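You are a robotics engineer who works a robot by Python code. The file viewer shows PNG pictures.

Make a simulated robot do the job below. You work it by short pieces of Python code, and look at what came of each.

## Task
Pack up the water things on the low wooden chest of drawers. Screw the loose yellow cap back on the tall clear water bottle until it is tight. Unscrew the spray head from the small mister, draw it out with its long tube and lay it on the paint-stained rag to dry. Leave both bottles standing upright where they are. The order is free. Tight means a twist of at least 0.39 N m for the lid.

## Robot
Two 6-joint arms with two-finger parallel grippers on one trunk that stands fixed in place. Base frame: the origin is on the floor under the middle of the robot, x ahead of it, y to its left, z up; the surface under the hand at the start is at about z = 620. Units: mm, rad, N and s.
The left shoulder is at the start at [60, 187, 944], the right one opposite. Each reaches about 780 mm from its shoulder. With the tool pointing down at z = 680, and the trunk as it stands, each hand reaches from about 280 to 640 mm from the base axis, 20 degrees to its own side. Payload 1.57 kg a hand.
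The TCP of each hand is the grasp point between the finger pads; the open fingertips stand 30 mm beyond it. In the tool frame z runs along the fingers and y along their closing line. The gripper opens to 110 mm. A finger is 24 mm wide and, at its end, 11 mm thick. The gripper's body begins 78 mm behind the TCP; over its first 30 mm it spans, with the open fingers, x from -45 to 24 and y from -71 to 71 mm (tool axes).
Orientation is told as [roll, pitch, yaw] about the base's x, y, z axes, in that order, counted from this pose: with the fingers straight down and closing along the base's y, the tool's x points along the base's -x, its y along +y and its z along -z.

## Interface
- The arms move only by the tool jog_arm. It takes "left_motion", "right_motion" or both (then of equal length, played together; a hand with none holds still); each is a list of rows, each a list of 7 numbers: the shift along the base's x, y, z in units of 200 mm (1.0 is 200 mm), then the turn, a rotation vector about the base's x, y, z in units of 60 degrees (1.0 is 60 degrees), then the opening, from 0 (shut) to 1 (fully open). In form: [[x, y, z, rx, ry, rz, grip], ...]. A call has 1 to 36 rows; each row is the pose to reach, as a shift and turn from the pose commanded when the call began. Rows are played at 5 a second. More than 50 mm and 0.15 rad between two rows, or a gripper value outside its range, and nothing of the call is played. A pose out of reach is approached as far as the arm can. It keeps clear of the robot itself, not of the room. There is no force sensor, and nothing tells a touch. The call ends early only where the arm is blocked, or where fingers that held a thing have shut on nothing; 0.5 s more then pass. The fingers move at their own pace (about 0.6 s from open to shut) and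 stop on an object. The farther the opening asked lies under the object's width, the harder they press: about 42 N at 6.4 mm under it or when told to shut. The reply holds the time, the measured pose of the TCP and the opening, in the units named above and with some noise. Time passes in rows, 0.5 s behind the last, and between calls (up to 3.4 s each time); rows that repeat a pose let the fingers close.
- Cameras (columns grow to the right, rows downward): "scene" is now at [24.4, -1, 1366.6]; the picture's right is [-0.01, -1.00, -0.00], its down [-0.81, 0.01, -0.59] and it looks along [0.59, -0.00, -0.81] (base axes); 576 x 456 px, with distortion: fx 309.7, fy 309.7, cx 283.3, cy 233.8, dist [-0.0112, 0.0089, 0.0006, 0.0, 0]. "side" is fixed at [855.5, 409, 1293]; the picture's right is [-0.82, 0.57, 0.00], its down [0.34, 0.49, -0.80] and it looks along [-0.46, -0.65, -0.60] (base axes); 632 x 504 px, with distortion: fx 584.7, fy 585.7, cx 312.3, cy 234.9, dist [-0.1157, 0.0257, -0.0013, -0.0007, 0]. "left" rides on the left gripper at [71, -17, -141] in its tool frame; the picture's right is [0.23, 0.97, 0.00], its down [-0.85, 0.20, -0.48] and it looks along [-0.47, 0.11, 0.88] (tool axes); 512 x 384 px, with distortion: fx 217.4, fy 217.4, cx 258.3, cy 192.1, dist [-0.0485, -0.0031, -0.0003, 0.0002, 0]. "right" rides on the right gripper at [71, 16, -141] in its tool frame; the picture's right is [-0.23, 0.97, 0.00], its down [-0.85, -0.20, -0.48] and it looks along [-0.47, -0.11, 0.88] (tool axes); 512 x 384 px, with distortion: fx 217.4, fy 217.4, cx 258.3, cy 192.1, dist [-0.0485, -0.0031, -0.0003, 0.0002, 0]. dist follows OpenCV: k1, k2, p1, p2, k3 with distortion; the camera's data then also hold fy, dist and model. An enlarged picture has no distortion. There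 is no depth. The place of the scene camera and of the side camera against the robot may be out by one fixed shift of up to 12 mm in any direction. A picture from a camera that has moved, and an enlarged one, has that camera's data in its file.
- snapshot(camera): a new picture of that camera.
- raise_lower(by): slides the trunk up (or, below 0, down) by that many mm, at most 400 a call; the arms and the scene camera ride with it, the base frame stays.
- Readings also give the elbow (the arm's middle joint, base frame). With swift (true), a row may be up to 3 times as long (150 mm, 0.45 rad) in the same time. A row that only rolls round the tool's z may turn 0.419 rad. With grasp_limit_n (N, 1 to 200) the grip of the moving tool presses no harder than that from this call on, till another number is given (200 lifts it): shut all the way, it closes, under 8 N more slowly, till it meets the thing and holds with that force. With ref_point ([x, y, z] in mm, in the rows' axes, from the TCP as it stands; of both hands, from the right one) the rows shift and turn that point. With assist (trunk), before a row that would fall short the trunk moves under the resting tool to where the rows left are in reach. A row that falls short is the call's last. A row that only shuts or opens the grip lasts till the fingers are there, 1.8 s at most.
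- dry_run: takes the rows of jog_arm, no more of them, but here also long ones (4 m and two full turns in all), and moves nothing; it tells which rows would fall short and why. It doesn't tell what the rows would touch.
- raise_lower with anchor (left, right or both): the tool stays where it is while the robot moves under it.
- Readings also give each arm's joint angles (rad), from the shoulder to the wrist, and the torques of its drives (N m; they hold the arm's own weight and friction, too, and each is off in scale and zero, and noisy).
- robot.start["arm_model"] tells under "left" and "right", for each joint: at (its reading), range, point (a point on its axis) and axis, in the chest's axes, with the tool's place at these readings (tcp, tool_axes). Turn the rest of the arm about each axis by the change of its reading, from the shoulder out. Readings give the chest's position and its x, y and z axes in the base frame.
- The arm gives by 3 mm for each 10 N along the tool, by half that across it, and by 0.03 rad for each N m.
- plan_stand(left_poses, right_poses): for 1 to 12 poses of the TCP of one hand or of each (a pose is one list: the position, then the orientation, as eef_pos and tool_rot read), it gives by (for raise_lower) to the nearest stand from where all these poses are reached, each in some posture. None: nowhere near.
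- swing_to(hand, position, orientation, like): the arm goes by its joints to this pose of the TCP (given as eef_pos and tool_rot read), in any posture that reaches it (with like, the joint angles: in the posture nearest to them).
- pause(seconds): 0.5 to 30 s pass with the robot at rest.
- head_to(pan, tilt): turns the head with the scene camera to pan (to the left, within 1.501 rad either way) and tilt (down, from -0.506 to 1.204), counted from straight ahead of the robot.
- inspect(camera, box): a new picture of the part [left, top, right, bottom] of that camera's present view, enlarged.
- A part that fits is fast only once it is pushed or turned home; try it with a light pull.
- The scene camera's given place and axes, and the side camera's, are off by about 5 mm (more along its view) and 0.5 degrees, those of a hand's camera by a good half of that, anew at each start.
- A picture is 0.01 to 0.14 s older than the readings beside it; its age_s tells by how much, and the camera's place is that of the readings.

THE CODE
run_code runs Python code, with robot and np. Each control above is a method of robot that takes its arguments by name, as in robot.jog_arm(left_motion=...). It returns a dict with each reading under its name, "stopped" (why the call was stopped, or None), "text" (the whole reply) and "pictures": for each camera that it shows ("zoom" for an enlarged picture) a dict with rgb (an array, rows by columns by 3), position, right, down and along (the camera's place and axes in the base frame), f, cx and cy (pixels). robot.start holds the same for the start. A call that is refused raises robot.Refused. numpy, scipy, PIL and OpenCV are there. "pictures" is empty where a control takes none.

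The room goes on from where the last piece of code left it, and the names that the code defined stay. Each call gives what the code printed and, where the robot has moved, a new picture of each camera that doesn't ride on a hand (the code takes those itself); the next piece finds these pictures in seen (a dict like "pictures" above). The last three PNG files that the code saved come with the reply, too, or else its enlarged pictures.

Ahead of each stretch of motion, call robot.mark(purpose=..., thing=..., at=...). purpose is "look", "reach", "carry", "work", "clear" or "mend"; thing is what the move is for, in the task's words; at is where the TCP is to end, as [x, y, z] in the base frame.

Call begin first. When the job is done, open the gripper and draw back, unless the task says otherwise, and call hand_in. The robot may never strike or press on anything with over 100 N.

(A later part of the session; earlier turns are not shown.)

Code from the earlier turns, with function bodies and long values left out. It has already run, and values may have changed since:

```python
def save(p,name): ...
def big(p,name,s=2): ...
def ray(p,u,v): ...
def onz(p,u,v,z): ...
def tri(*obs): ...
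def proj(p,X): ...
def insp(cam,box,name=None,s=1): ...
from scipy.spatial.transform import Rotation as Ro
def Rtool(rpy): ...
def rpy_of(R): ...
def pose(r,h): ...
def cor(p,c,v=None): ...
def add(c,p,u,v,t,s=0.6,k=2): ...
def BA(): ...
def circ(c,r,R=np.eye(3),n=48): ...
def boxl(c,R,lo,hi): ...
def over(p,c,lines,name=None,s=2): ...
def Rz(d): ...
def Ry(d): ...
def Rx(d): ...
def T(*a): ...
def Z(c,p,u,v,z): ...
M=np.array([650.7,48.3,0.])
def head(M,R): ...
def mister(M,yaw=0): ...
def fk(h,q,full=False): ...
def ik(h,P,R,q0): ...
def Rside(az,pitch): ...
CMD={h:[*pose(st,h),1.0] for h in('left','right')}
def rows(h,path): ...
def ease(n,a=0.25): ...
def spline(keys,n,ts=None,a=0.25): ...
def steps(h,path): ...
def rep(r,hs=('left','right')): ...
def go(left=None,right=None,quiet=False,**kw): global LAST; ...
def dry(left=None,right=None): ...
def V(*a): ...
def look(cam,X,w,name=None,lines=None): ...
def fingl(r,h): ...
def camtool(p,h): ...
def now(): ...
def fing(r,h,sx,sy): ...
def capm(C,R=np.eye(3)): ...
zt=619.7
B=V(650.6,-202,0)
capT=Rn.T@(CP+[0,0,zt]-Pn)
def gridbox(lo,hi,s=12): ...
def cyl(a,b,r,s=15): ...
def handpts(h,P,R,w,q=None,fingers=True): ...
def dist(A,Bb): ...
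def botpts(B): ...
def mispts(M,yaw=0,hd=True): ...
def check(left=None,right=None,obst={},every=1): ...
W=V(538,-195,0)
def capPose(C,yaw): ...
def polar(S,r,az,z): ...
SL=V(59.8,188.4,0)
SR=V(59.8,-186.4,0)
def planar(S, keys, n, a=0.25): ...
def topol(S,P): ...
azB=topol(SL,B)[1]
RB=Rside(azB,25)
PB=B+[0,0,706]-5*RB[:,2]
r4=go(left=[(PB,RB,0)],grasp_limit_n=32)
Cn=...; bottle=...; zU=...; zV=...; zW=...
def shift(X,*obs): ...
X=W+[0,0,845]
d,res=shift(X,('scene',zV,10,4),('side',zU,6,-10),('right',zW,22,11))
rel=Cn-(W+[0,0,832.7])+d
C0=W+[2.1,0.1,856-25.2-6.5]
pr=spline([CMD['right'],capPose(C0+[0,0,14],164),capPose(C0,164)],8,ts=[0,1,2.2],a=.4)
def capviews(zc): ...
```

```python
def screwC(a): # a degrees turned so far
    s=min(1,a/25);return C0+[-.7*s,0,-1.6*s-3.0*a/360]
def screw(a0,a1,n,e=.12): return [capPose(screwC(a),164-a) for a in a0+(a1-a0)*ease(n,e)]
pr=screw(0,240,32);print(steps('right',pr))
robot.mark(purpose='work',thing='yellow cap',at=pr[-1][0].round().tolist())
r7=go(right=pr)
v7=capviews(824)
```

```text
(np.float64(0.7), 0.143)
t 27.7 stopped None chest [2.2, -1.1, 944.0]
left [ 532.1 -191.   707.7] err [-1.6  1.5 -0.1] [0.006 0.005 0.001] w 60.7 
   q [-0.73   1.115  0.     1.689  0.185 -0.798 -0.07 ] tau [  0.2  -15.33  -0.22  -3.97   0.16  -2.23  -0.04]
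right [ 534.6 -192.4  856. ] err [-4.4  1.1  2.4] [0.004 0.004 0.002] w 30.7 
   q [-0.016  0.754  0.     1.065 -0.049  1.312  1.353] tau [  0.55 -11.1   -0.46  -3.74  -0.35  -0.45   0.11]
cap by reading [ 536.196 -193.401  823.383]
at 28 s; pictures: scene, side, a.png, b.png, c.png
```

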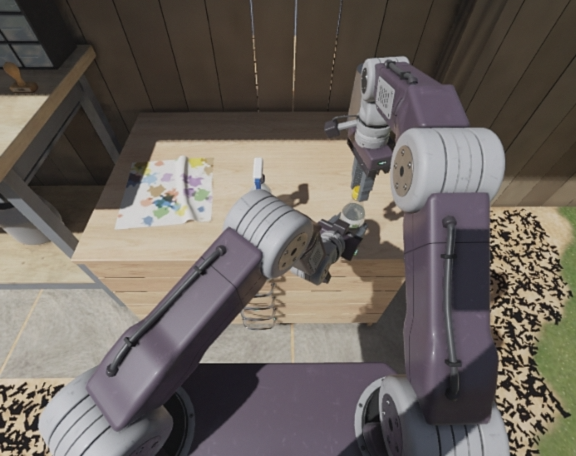

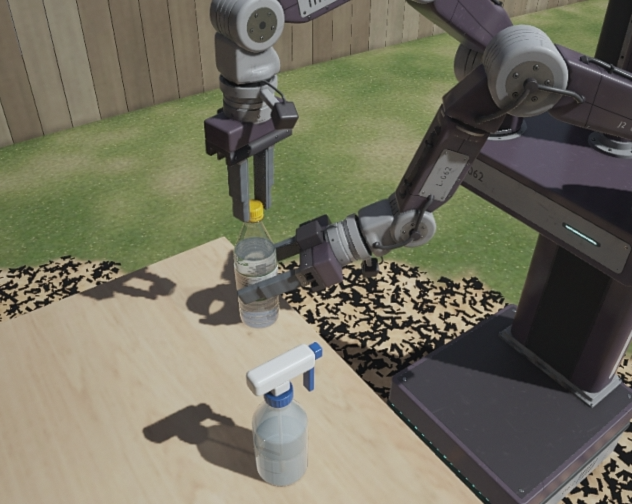

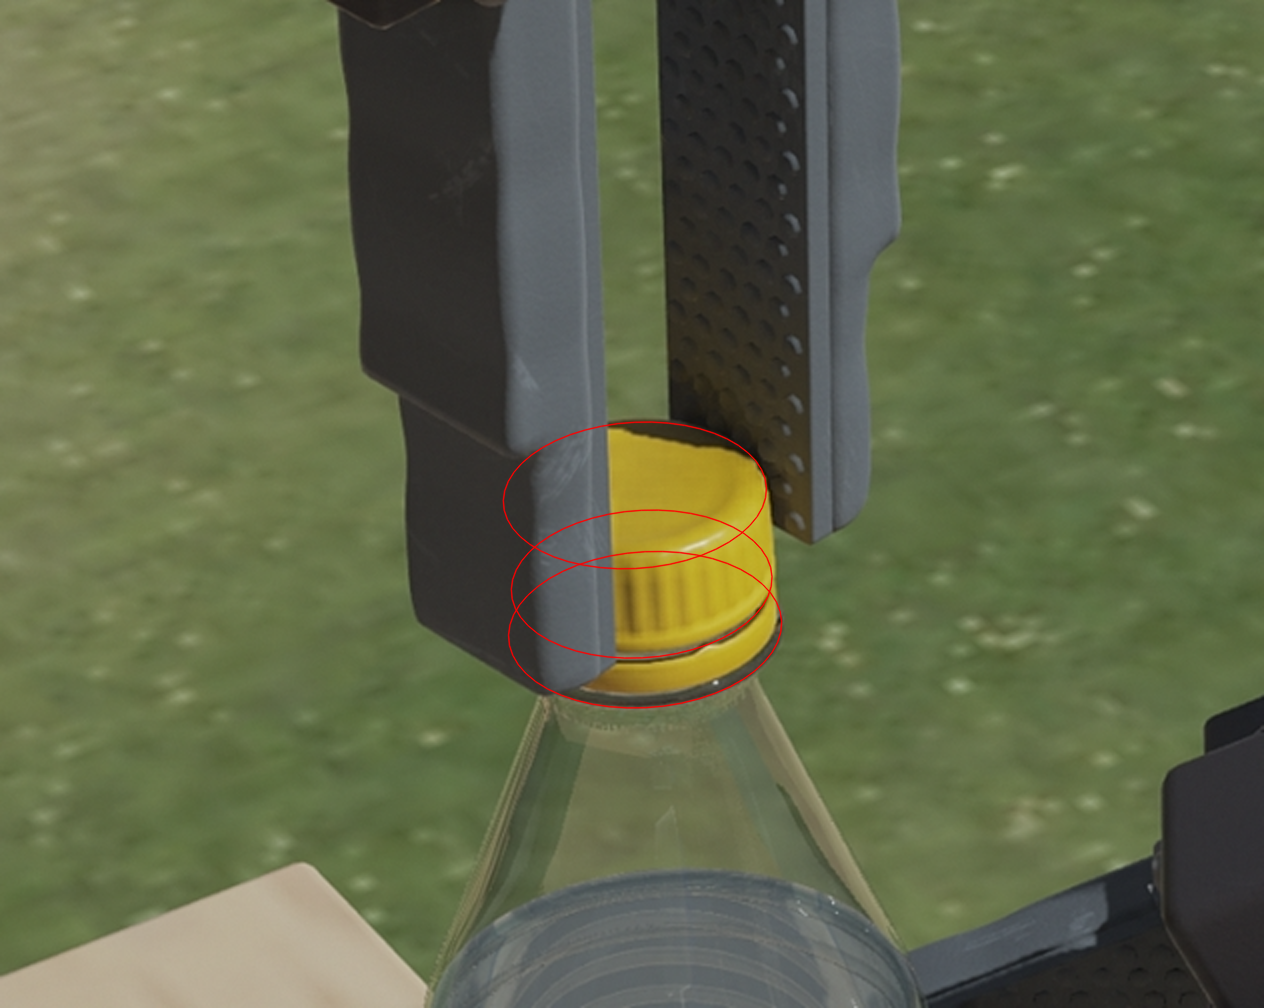

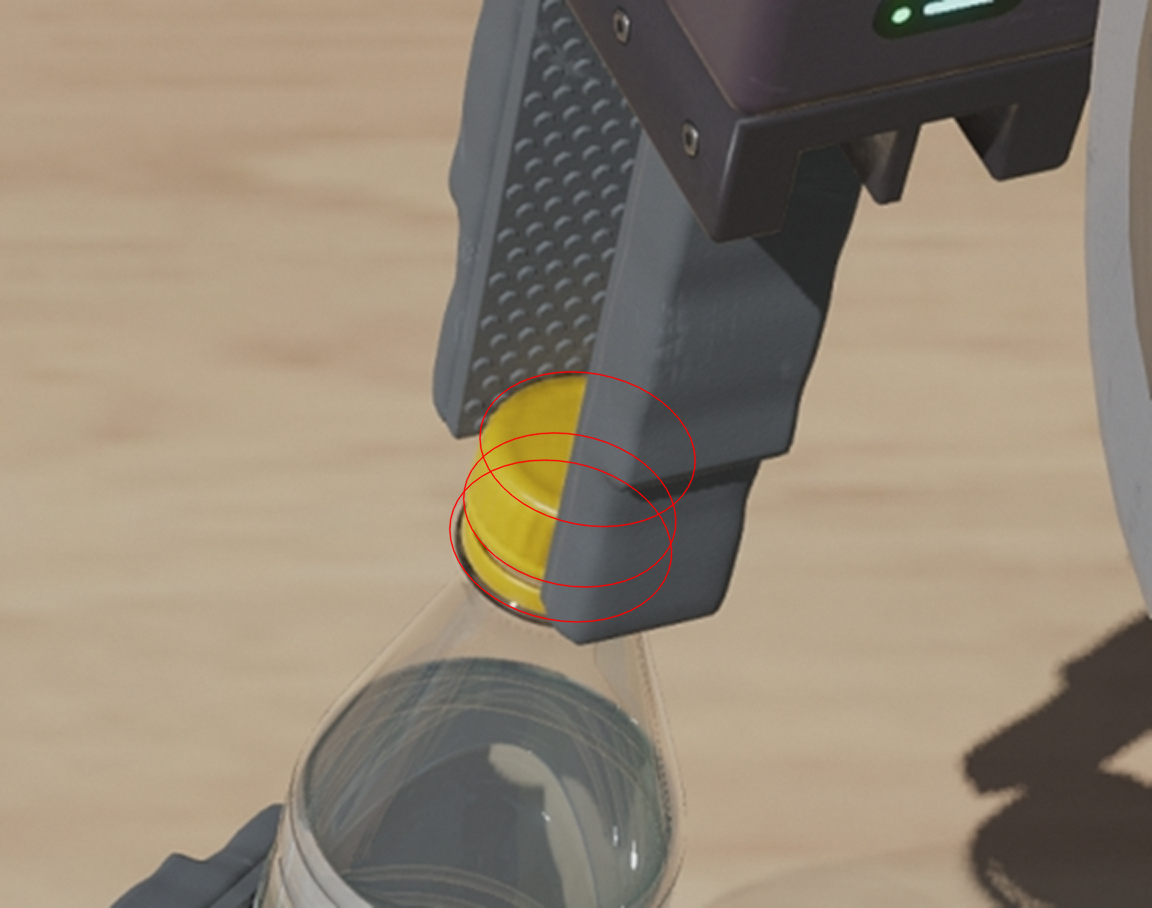

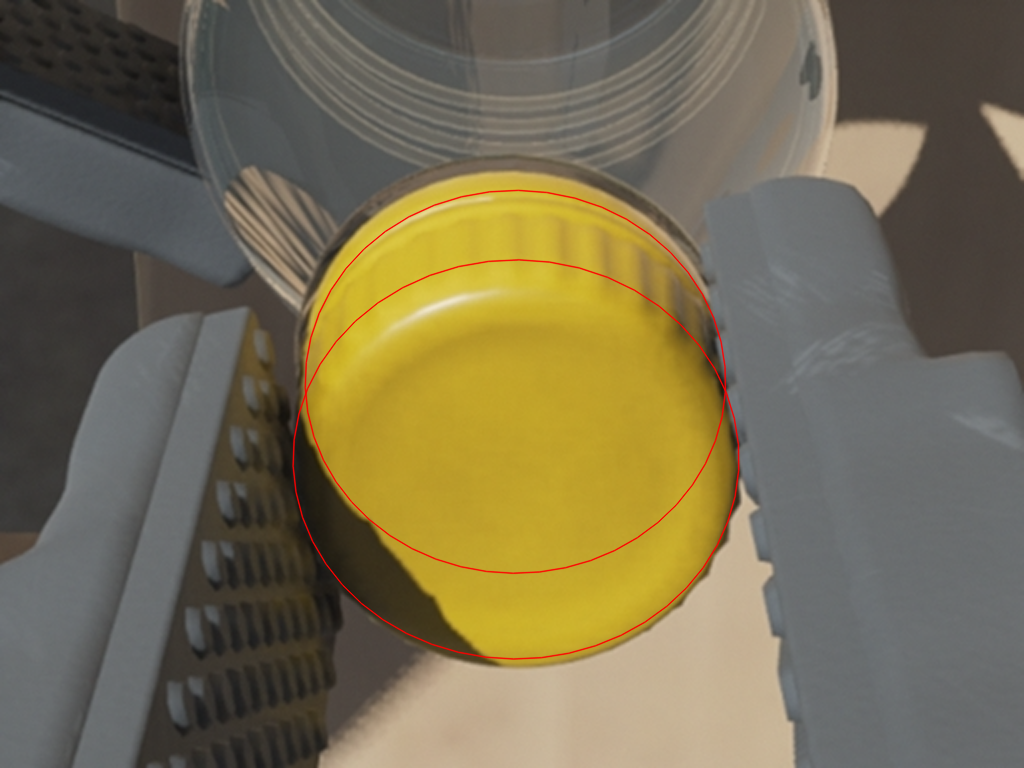

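```python
ang=240
for a1,n in[(285,8),(310,5),(331,5)]:
    pr=screw(ang,a1,n,.2);r8=go(right=pr);ang=a1
    if r8['stopped'] or abs(r8['right_joint torques'][6]-.04)>.55: break
print(ang)
v8=capviews(823)
```

```text
t 29.9 stopped None chest [2.2, -1.0, 944.0]
left [ 531.8 -191.   707.6] err [-1.9  1.5 -0.2] [ 0.     0.002 -0.03 ] w 60.7 
   q [-0.716  1.115  0.     1.695  0.133 -0.805 -0.047] tau [  0.08 -15.87  -0.22  -4.18   0.84  -2.08   0.3 ]
right [ 536.6 -192.6  855.5] err [-3.6  1.   2.3] [0.003 0.001 0.026] w 30.2 
   q [-0.012  0.801  0.     0.977 -0.044  1.389  2.108] tau [  0.95 -10.73  -0.42  -4.08   0.04  -0.26   1.01]
285
cap by reading [ 535.274 -193.464  823.208]
at 30 s; pictures: scene, side, a.png, b.png, c.png
```

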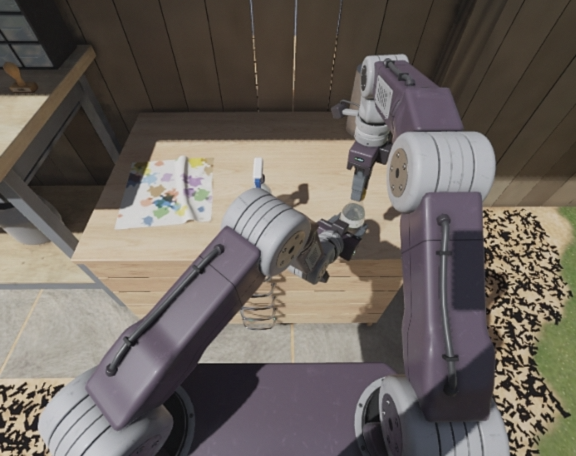

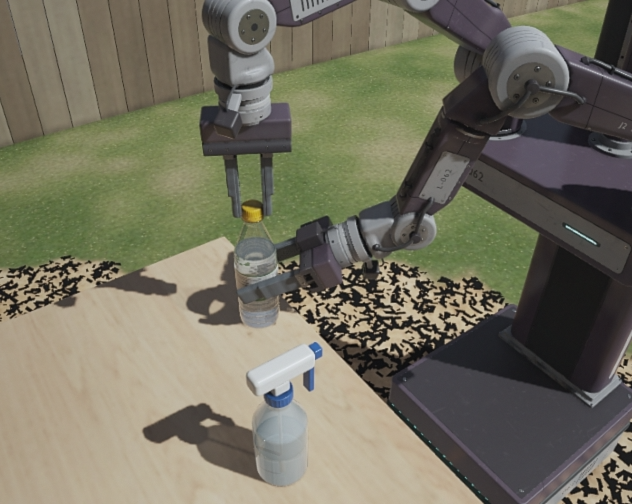

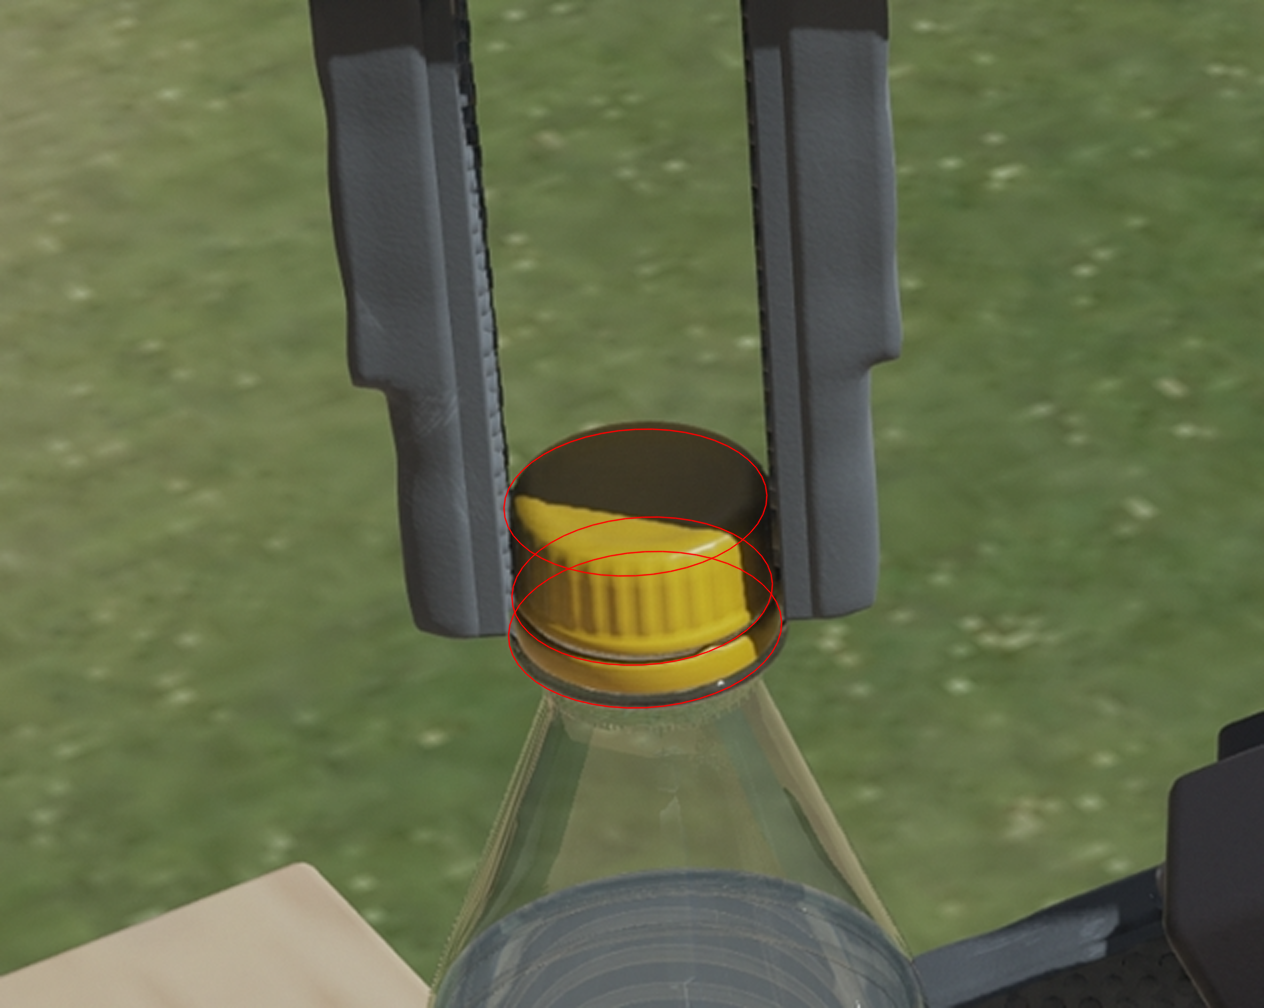

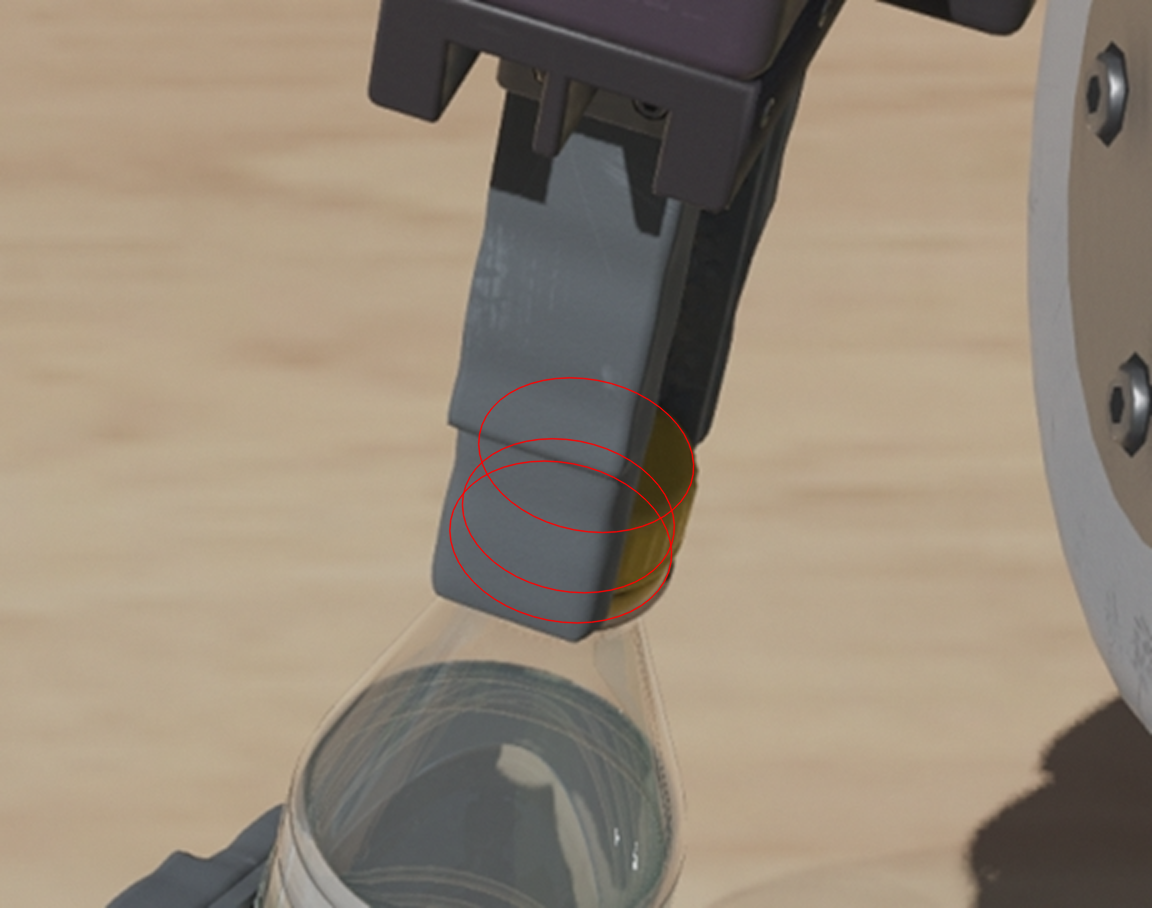

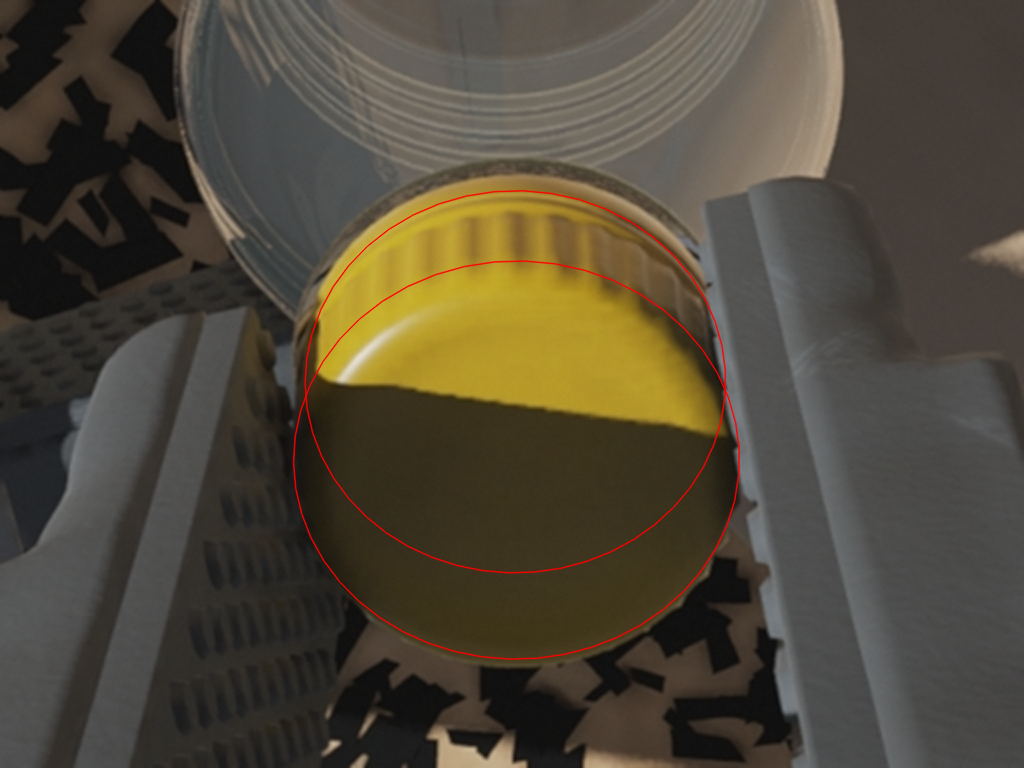

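```python
P,R,_=CMD['right']
pr=[(P,R,.5)]+spline([(P,R,.5),(P+[-2,0,18],Rz(6)@R,.7),(P+[-14,2,42],Rz(24)@R,1)],6,a=.35)
robot.mark(purpose='clear',thing='yellow cap',at=pr[-1][0].round().tolist())
r9=go(right=pr)
PW=CMD['left'][0]
pl=spline([CMD['left'],(PW+[5,0,6],RB,0),((PB+PW)/2+[0,0,9],RB,0),(PB+[-5,0,6],RB,0),(PB+[0,0,-1.0],RB,0)],14,ts=[0,1,3,5,6],a=.4)
pr=spline([CMD['right'],(V(478,-215,905),Rside(-28,80),1)],14,a=.2)
check(pl,pr,{'M':mispts(M)},every=3)
robot.mark(purpose='carry',thing='tall clear water bottle',at=PB.round().tolist())
r10=go(pl,pr)
look('side',B+[0,0,730],200,'a.png',bottle(B));look('side',B+[0,0,825],60,'b.png');
```

```text
t 31.8 stopped None chest [2.3, -1.1, 944.0]
left [ 531.9 -190.6  707.7] err [-1.8  1.9 -0.1] [0.002 0.    0.003] w 60.7 
   q [-0.73   1.117  0.     1.693  0.187 -0.808 -0.068] tau [  0.06 -16.13  -0.14  -4.41  -0.09  -2.06   0.  ]
right [ 524.3 -191.3  895. ] err [-1.9  0.3 -0.2] [ 0.003 -0.001 -0.001] w 108.6 
   q [-0.021  0.698  0.     1.011 -0.051  1.436  1.723] tau [  0.52 -11.24  -0.22  -4.73   0.02   0.09   0.07]
0  l [ 534. -193.  708.] q[-0.73  1.13  1.66  0.18 -0.79 -0.07] e0 zmin 685 M166 r [ 525. -192.  895.] q[-0.02  0.72  0.98 -0.06  1.44  1.69] e0 zmin 865 M231 LR 64
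3  l [ 541. -193.  714.] q[-0.72  1.12  1.64  0.17 -0.76 -0.07] e0 zmin 691 M161 r [ 514. -197.  898.] q[-0.02  0.63  1.14 -0.08  1.35  1.43] e0 zmin 868 M220 LR 69
6  l [ 590. -196.  717.] q[-0.65  1.2   1.41  0.1  -0.6  -0.06] e0 zmin 693 M137 r [ 502. -203.  900.] q[-0.01  0.54  1.29 -0.1   1.25  1.13] e0 zmin 870 M211 LR 70
9  l [ 639. -199.  715.] q[-0.59  1.32  1.09  0.02 -0.41 -0.01] e0 zmin 683 M122 r [ 490. -209.  903.] q[ 0.    0.45  1.43 -0.1   1.15  0.83] e0 zmin 872 M209 LR 56
12  l [ 647. -200.  708.] q[-0.58  1.37  1.02 -0.   -0.38  0.  ] e0 zmin 677 M117 r [ 479. -214.  905.] q[ 0.02  0.37  1.54 -0.09  1.07  0.53] e0 zmin 873 M215 LR 55
13  l [ 647. -200.  707.] q[-0.58  1.37  1.01 -0.   -0.38  0.  ] e0 zmin 676 M117 r [ 478. -215.  905.] q[ 0.02  0.37  1.55 -0.09  1.07  0.5 ] e0 zmin 873 M216 LR 55
left (np.float64(18.5), 0.0)
right (np.float64(4.5), 0.101)
t 35.0 stopped None chest [2.1, -1.0, 944.1]
left [ 644.6 -200.1  708.6] err [-2.2 -0.6  1.5] [-0.    -0.002  0.002] w 60.7 
   q [-0.585  1.34   0.     1.07   0.005 -0.405 -0.005] tau [  0.11 -16.34  -0.21  -5.32  -0.05  -1.39  -0.03]
right [ 475.8 -214.8  906.9] err [-2.2  0.2  1.9] [-0.003  0.002 -0.001] w 108.6 
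   q [ 0.014  0.351  0.     1.566 -0.094  1.073  0.515] tau [-0.06 -8.2  -0.07 -5.13 -0.16 -0.13  0.05]
at 35 s; pictures: scene, side, a.png, b.png
```

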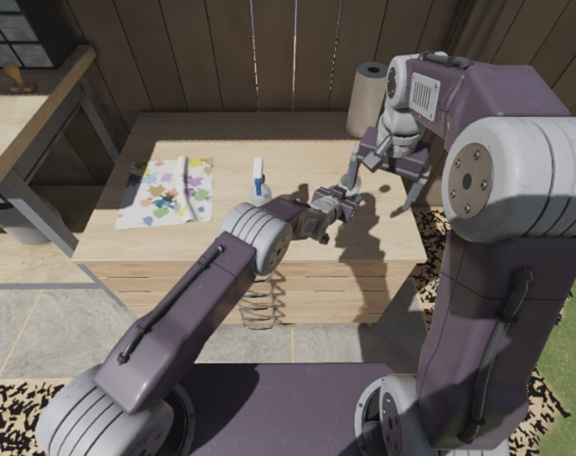

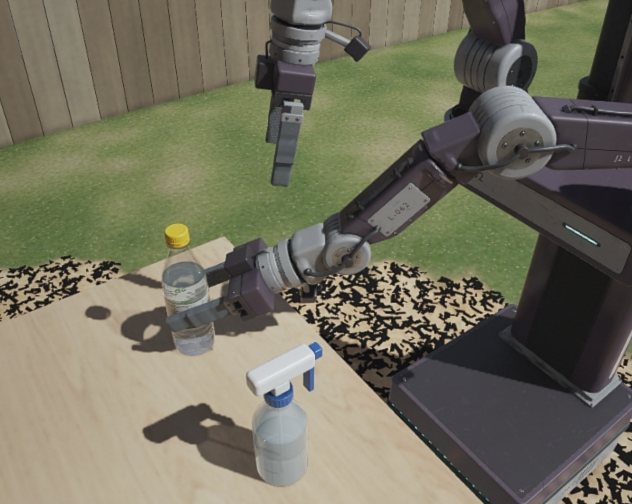

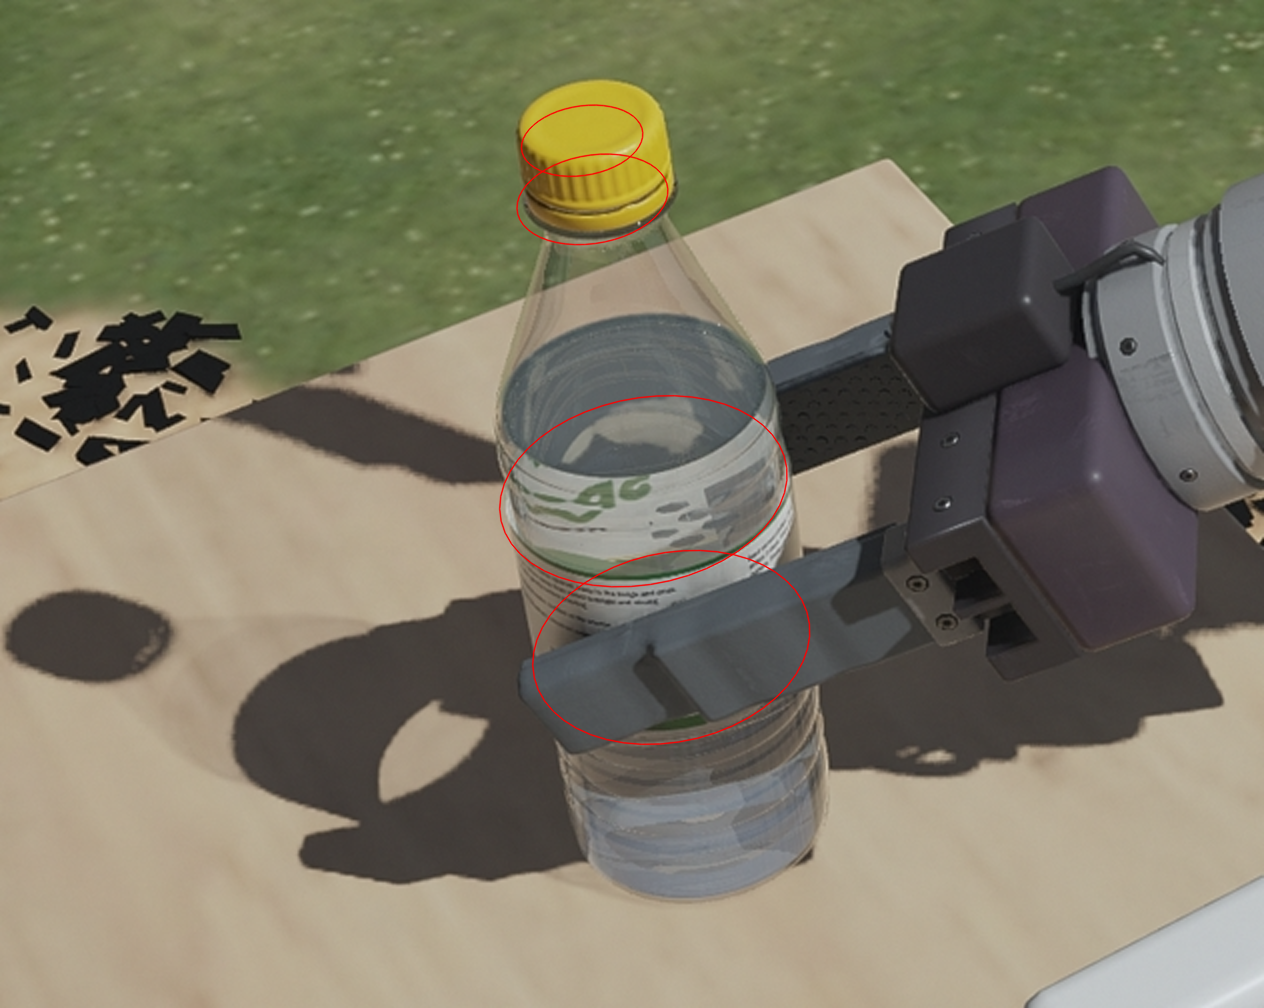

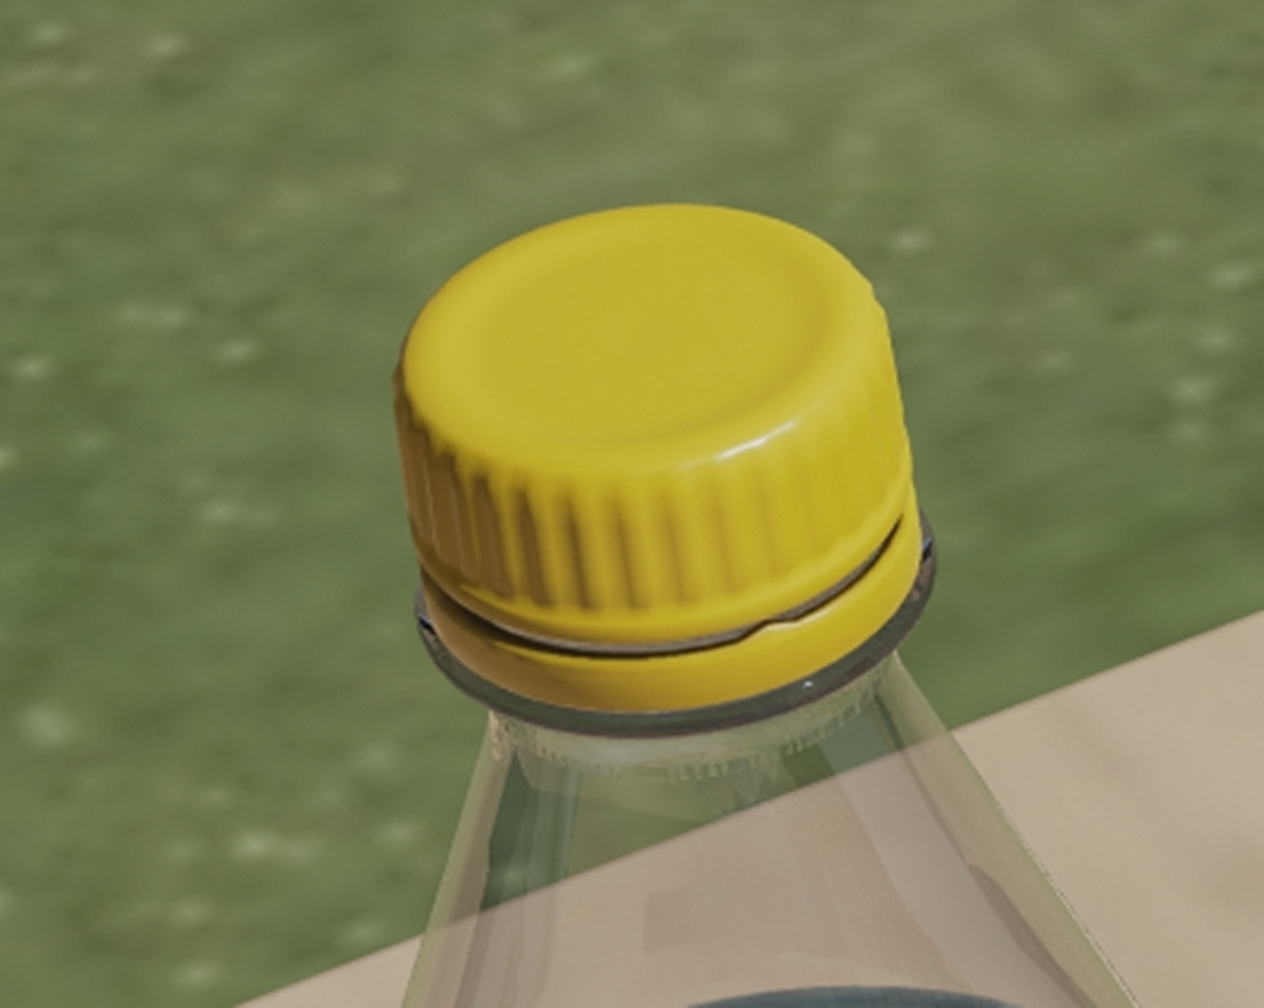

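```python
M=V(650.6,48.3,0);W2=V(556,125,0)
azM=topol(SR,M)[1];azW=topol(SR,W2)[1];print(azM,azW)
def holdPose(C,az,g=0,dz=0): R=Rside(az,30);return (C+[0,0,665+dz]-14*R[:,2],R,g)
yawH=azW-azM
kL=topol(SL,CMD['left'][0])
pl1=[(CMD['left'][0],RB,1)]+planar(SL,[kL+[25,0,1],[615,azB,724,27,0,1]],7,a=.35)
save_=CMD['left'];CMD['left']=list(pl1[-1])
kH=topol(SL,W2+[0,0,868]);N=36
pl2=planar(SL,[[615,azB,724,27,0,1],[520,-28,795,42,-12,.9],[462,-17,868,66,-75,.6],kH+[90,yawH-180-kH[1],.5]],28,a=.18);pl2+=[pl2[-1]]*(N-28)
kR=topol(SR,CMD['right'][0]);PM,RM,_=holdPose(M,azM)
pr2=planar(SR,[kR+[80,-28-kR[1],1],[440,6,815,57,0,1],[490,17,730,37,0,1],[545,azM,688,30,0,1],topol(SR,PM)+[30,0,1]],N-8)
off=Ro.from_matrix(CMD['right'][1]@(Rside(kR[1],80)@Rz(28+kR[1])).T).as_rotvec()
pr2=[CMD['right']]*8+[(P,Ro.from_rotvec(off*max(0,1-(i+1)/8)).as_matrix()@R,g) for i,(P,R,g) in enumerate(pr2)]
check(pl2,pr2,{'B':botpts(B),'M':mispts(M)})
CMD['left']=save_
```

```text
21.66584398187891 32.11112928839801
0  l [ 571. -148.  726.] q[-0.58  1.06  1.67 -0.   -0.68 -0.  ] e0 zmin 702 B51 M100 r [ 478. -215.  905.] q[ 0.02  0.37  1.55 -0.09  1.07  0.5 ] e0 zmin 873 B123 M216 LR 61
1  l [ 565. -139.  733.] q[-0.57  1.01  1.73 -0.   -0.67 -0.  ] e0 zmin 707 B55 M95 r [ 478. -215.  905.] q[ 0.02  0.37  1.55 -0.09  1.07  0.5 ] e0 zmin 873 B123 M216 LR 59
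2  l [ 557. -126.  743.] q[-0.56  0.95  1.8  -0.   -0.64 -0.02] e0 zmin 716 B64 M89 r [ 478. -215.  905.] q[ 0.02  0.37  1.55 -0.09  1.07  0.5 ] e0 zmin 873 B123 M216 LR 58
3  l [ 547. -109.  755.] q[-0.55  0.86  1.88 -0.   -0.6  -0.04] e0 zmin 726 B78 M82 r [ 478. -215.  905.] q[ 0.02  0.37  1.55 -0.09  1.07  0.5 ] e0 zmin 873 B123 M216 LR 58
4  l [536. -92. 767.] q[-0.53  0.78  1.95 -0.   -0.54 -0.08] e0 zmin 736 B94 M74 r [ 478. -215.  905.] q[ 0.02  0.37  1.55 -0.09  1.07  0.5 ] e0 zmin 873 B123 M216 LR 63
5  l [527. -76. 780.] q[-0.51  0.7   2.   -0.   -0.46 -0.13] e0 zmin 745 B110 M66 r [ 478. -215.  905.] q[ 0.02  0.37  1.55 -0.09  1.07  0.5 ] e0 zmin 873 B123 M216 LR 73
6  l [521. -61. 791.] q[-0.5   0.63  2.03 -0.   -0.37 -0.19] e0 zmin 753 B124 M57 r [ 478. -215.  905.] q[ 0.02  0.37  1.55 -0.09  1.07  0.5 ] e0 zmin 873 B123 M216 LR 82
7  l [517. -48. 801.] q[-0.48  0.57  2.04 -0.   -0.27 -0.25] e0 zmin 761 B138 M48 r [ 478. -215.  905.] q[ 0.02  0.37  1.55 -0.09  1.07  0.5 ] e0 zmin 873 B123 M216 LR 87
8  l [513. -34. 812.] q[-0.46  0.51  2.04 -0.   -0.17 -0.33] e0 zmin 769 B154 M41 r [ 478. -214.  904.] q[ 0.03  0.36  1.57 -0.08  1.05  0.48] e0 zmin 873 B123 M215 LR 93
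9  l [509. -20. 823.] q[-0.43  0.46  2.03 -0.01 -0.06 -0.43] e0 zmin 777 B170 M37 r [ 479. -211.  900.] q[ 0.03  0.35  1.6  -0.07  1.    0.45] e0 zmin 869 B125 M211 LR 98
10  l [506.  -7. 834.] q[-0.41  0.42  2.01  0.01  0.05 -0.56] e0 zmin 785 B188 M37 r [ 479. -207.  894.] q[ 0.02  0.34  1.66 -0.06  0.93  0.4 ] e0 zmin 864 B127 M206 LR 103
11  l [503.   7. 844.] q[-0.39  0.38  1.98  0.    0.16 -0.69] e0 zmin 794 B206 M43 r [ 481. -201.  886.] q[ 0.01  0.32  1.72 -0.05  0.84  0.34] e0 zmin 855 B130 M197 LR 105
12  l [501.  19. 853.] q[-0.37  0.36  1.94  0.    0.27 -0.84] e0 zmin 805 B223 M50 r [ 483. -193.  876.] q[-0.    0.31  1.8  -0.05  0.74  0.27] e0 zmin 844 B133 M187 LR 105
13  l [500.  31. 860.] q[-0.34  0.35  1.9   0.    0.37 -0.98] e0 zmin 813 B232 M55 r [ 485. -184.  865.] q[-0.02  0.3   1.88 -0.04  0.62  0.19] e0 zmin 830 B137 M176 LR 106
14  l [500.  42. 866.] q[-0.32  0.35  1.85  0.    0.47 -1.13] e0 zmin 819 B238 M58 r [ 488. -175.  853.] q[-0.03  0.3   1.95 -0.02  0.49  0.12] e0 zmin 819 B127 M165 LR 108
15  l [501.  51. 868.] q[-0.3   0.36  1.79  0.    0.56 -1.27] e0 zmin 823 B242 M59 r [ 491. -165.  842.] q[-0.05  0.31  2.02  0.    0.36  0.05] e0 zmin 808 B115 M154 LR 112
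16  l [504.  59. 868.] q[-0.28  0.39  1.73  0.    0.63 -1.41] e0 zmin 822 B244 M56 r [ 494. -155.  831.] q[-0.07  0.32  2.08  0.    0.23  0.02] e0 zmin 798 B106 M145 LR 113
17  l [507.  68. 868.] q[-0.26  0.42  1.67  0.    0.71 -1.55] e0 zmin 824 B246 M54 r [ 496. -144.  819.] q[-0.1   0.35  2.13  0.    0.11 -0.  ] e0 zmin 787 B96 M135 LR 117
18  l [510.  76. 868.] q[-0.25  0.45  1.6   0.    0.79 -1.7 ] e0 zmin 826 B249 M52 r [ 499. -133.  808.] q[-0.12  0.38  2.17 -0.01 -0.02  0.01] e0 zmin 776 B87 M124 LR 118
19  l [514.  83. 868.] q[-0.23  0.49  1.53  0.    0.87 -1.85] e0 zmin 827 B251 M49 r [ 502. -121.  796.] q[-0.15  0.42  2.21 -0.   -0.15  0.  ] e0 zmin 765 B80 M114 LR 121
20  l [518.  91. 868.] q[-0.21  0.53  1.44 -0.    0.95 -2.  ] e0 zmin 829 B254 M47 r [ 506. -109.  784.] q[-0.17  0.47  2.24 -0.   -0.28  0.  ] e0 zmin 754 B76 M104 LR 117
21  l [524.  98. 868.] q[-0.19  0.58  1.35 -0.    1.04 -2.15] e0 zmin 831 B257 M45 r [510. -95. 773.] q[-0.2   0.53  2.25 -0.   -0.41  0.  ] e0 zmin 743 B75 M96 LR 113
22  l [530. 105. 868.] q[-0.18  0.64  1.24 -0.    1.13 -2.31] e0 zmin 833 B261 M44 r [514. -82. 761.] q[-0.23  0.6   2.26 -0.   -0.52  0.  ] e0 zmin 732 B76 M90 LR 111
23  l [537. 111. 868.] q[-0.16  0.7   1.12 -0.    1.23 -2.47] e0 zmin 835 B266 M42 r [519. -68. 750.] q[-0.25  0.67  2.25 -0.   -0.63  0.  ] e0 zmin 721 B80 M82 LR 111
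24  l [544. 117. 868.] q[-0.15  0.77  0.99 -0.    1.33 -2.61] e0 zmin 836 B270 M41 r [524. -54. 739.] q[-0.28  0.74  2.23 -0.   -0.72  0.  ] e0 zmin 711 B85 M75 LR 112
25  l [550. 121. 868.] q[-0.14  0.84  0.85 -0.    1.42 -2.73] e0 zmin 837 B273 M41 r [530. -40. 728.] q[-0.3   0.81  2.19 -0.   -0.8   0.  ] e0 zmin 700 B93 M70 LR 115
26  l [554. 124. 868.] q[-0.13  0.9   0.74 -0.    1.49 -2.81] e0 zmin 838 B274 M41 r [536. -24. 716.] q[-0.33  0.89  2.15 -0.   -0.87  0.  ] e0 zmin 689 B104 M68 LR 116
27  l [556. 125. 868.] q[-0.13  0.92  0.7  -0.    1.52 -2.83] e0 zmin 838 B274 M41 r [545.  -7. 704.] q[-0.35  0.97  2.08 -0.   -0.92  0.  ] e0 zmin 678 B117 M63 LR 112
28  l [556. 125. 868.] q[-0.13  0.92  0.7  -0.    1.52 -2.83] e0 zmin 838 B274 M41 r [556.   8. 694.] q[-0.37  1.03  2.   -0.   -0.93  0.  ] e0 zmin 668 B127 M55 LR 105
29  l [556. 125. 868.] q[-0.13  0.92  0.7  -0.    1.52 -2.83] e0 zmin 838 B274 M41 r [570.  16. 687.] q[-0.38  1.07  1.91 -0.   -0.89  0.  ] e0 zmin 661 B130 M45 LR 100
30  l [556. 125. 868.] q[-0.13  0.92  0.7  -0.    1.52 -2.83] e0 zmin 838 B274 M41 r [586.  23. 681.] q[-0.38  1.11  1.82 -0.   -0.83  0.  ] e0 zmin 656 B130 M33 LR 96
31  l [556. 125. 868.] q[-0.13  0.92  0.7  -0.    1.52 -2.83] e0 zmin 838 B274 M41 r [603.  29. 677.] q[-0.38  1.15  1.72 -0.   -0.77  0.  ] e0 zmin 652 B130 M25 LR 92
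32  l [556. 125. 868.] q[-0.13  0.92  0.7  -0.    1.52 -2.83] e0 zmin 838 B274 M41 r [618.  35. 674.] q[-0.38  1.18  1.63 -0.   -0.72  0.  ] e0 zmin 649 B130 M22 LR 87
33  l [556. 125. 868.] q[-0.13  0.92  0.7  -0.    1.52 -2.83] e0 zmin 838 B274 M41 r [629.  40. 673.] q[-0.38  1.21  1.56 -0.   -0.67  0.  ] e0 zmin 647 B130 M22 LR 83
34  l [556. 125. 868.] q[-0.13  0.92  0.7  -0.    1.52 -2.83] e0 zmin 838 B274 M41 r [637.  43. 672.] q[-0.38  1.22  1.51 -0.   -0.64  0.  ] e0 zmin 647 B130 M15 LR 81
35  l [556. 125. 868.] q[-0.13  0.92  0.7  -0.    1.52 -2.83] e0 zmin 838 B274 M41 r [639.  44. 672.] q[-0.38  1.23  1.49 -0.   -0.63  0.  ] e0 zmin 647 B130 M12 LR 81
left (np.float64(23.8), 0.149)
right (np.float64(22.5), 0.098)
at 35 s; pictures: none, as the robot has not moved
```

```python
robot.mark(purpose='clear',thing='tall clear water bottle',at=pl1[-1][0].round().tolist())
r11=go(left=pl1,grasp_limit_n=200)
pl2=planar(SL,[[615,azB,724,27,0,1],[518,-28.3,797,42,-14,.9],[462,-17,868,66,-78,.6],kH+[90,yawH-180-kH[1],.5]],30,a=.18);pl2+=[pl2[-1]]*(N-30)
pr2=planar(SR,[kR+[80,-28-kR[1],1],[445,6,815,59,0,1],[497,16.5,732,42,0,1],[550,azM,690,33.5,0,1],topol(SR,PM)+[30,0,1]],N-9)
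pr2=[CMD['right']]*9+[(P,Ro.from_rotvec(off*max(0,1-(i+1)/8)).as_matrix()@R,g) for i,(P,R,g) in enumerate(pr2)]
check(pl2,pr2,{'B':botpts(B),'M':mispts(M)},every=4)
d=dry(pl2,pr2)
if not r11['stopped'] and 'every row' in d['text']:
    robot.mark(purpose='reach',thing='small mister',at=PM.round().tolist())
    r12=go(pl2,pr2)
    def mister(M,yaw=0,dz=0): return [circ(M+[0,0,z],r) for z,r in [(zt+4,32.5),(716,32.5)]]+head(M+[0,0,1.6+dz],Rz(yaw))
    n12=now()
    over(robot.snapshot(camera='right')['pictures']['right'],'right',mister(M)+fingl(n12,'right'),'a.png')
    look('side',M+[-20,0,730],260,'b.png',mister(M)+fingl(n12,'right'))
```

```text
t 37.7 stopped None chest [1.8, -0.9, 944.0]
left [ 571.6 -150.1  723.5] err [-1.3  0.6 -0.5] [-0.    -0.005  0.   ] w 110.1 
   q [-0.586  1.065  0.     1.679  0.005 -0.705 -0.005] tau [  0.06 -13.9   -0.16  -3.53   0.03  -1.39  -0.01]
right [ 476.  -214.6  906.8] err [-2.   0.4  1.8] [-0.004  0.006 -0.001] w 108.6 
   q [ 0.014  0.353  0.     1.562 -0.094  1.075  0.517] tau [ 0.   -9.16 -0.29 -4.27 -0.08 -0.24  0.04]
0  l [ 571. -148.  726.] q[-0.58  1.06  1.67 -0.   -0.68 -0.  ] e0 zmin 701 B51 M101 r [ 478. -215.  905.] q[ 0.02  0.37  1.55 -0.09  1.07  0.5 ] e0 zmin 873 B123 M216 LR 61
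4  l [ 538. -100.  764.] q[-0.54  0.8   1.93 -0.   -0.57 -0.08] e0 zmin 732 B90 M79 r [ 478. -215.  905.] q[ 0.02  0.37  1.55 -0.09  1.07  0.5 ] e0 zmin 873 B123 M216 LR 59
8  l [513. -46. 806.] q[-0.48  0.54  2.05 -0.   -0.24 -0.31] e0 zmin 763 B145 M48 r [ 478. -215.  905.] q[ 0.02  0.37  1.55 -0.09  1.07  0.5 ] e0 zmin 873 B123 M216 LR 91
12  l [502.   5. 845.] q[-0.39  0.38  1.98  0.    0.16 -0.74] e0 zmin 794 B207 M44 r [ 482. -200.  884.] q[ 0.01  0.33  1.72 -0.05  0.84  0.33] e0 zmin 853 B129 M195 LR 102
16  l [500.  48. 867.] q[-0.31  0.36  1.81  0.    0.53 -1.28] e0 zmin 822 B238 M59 r [ 495. -162.  839.] q[-0.06  0.33  1.99  0.    0.38  0.04] e0 zmin 806 B110 M150 LR 107
20  l [512.  79. 868.] q[-0.24  0.47  1.57  0.    0.83 -1.8 ] e0 zmin 826 B249 M50 r [ 510. -115.  791.] q[-0.16  0.46  2.15 -0.   -0.09  0.  ] e0 zmin 760 B72 M106 LR 109
24  l [532. 106. 868.] q[-0.17  0.65  1.21 -0.    1.15 -2.37] e0 zmin 834 B262 M43 r [531. -59. 743.] q[-0.26  0.69  2.15 -0.   -0.5   0.  ] e0 zmin 713 B78 M71 LR 103
28  l [555. 124. 868.] q[-0.13  0.9   0.74 -0.    1.49 -2.81] e0 zmin 838 B274 M41 r [558.   6. 699.] q[-0.37  0.97  1.98 -0.   -0.76  0.  ] e0 zmin 671 B124 M52 LR 96
32  l [556. 125. 868.] q[-0.13  0.92  0.7  -0.    1.52 -2.83] e0 zmin 838 B274 M41 r [617.  35. 676.] q[-0.38  1.17  1.63 -0.   -0.7   0.  ] e0 zmin 650 B130 M22 LR 85
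35  l [556. 125. 868.] q[-0.13  0.92  0.7  -0.    1.52 -2.83] e0 zmin 838 B274 M41 r [639.  44. 672.] q[-0.38  1.23  1.49 -0.   -0.63  0.  ] e0 zmin 647 B130 M12 LR 81
left (np.float64(22.2), 0.136)
right (np.float64(22.4), 0.099)
every row is in reach
t 46.0 stopped None chest [2.3, -0.0, 943.4]
left [554.3 125.1 867.8] err [-1.7  0.1 -0.2] [ 0.001  0.002 -0.003] w 55.1 
   q [-0.127  0.894  0.     0.749  0.     1.497 -2.834] tau [ -0.16 -13.46  -0.15  -4.77  -0.01  -0.11   0.  ]
right [635.7  43.8 671.7] err [-3.6 -0.  -0.3] [ 0.003  0.    -0.002] w 108.6 
   q [-0.386  1.216  0.     1.525  0.01  -0.651 -0.003] tau [  0.15 -13.31  -0.43  -3.45   0.    -1.27   0.05]
at 46 s; pictures: scene, side, a.png, b.png
```

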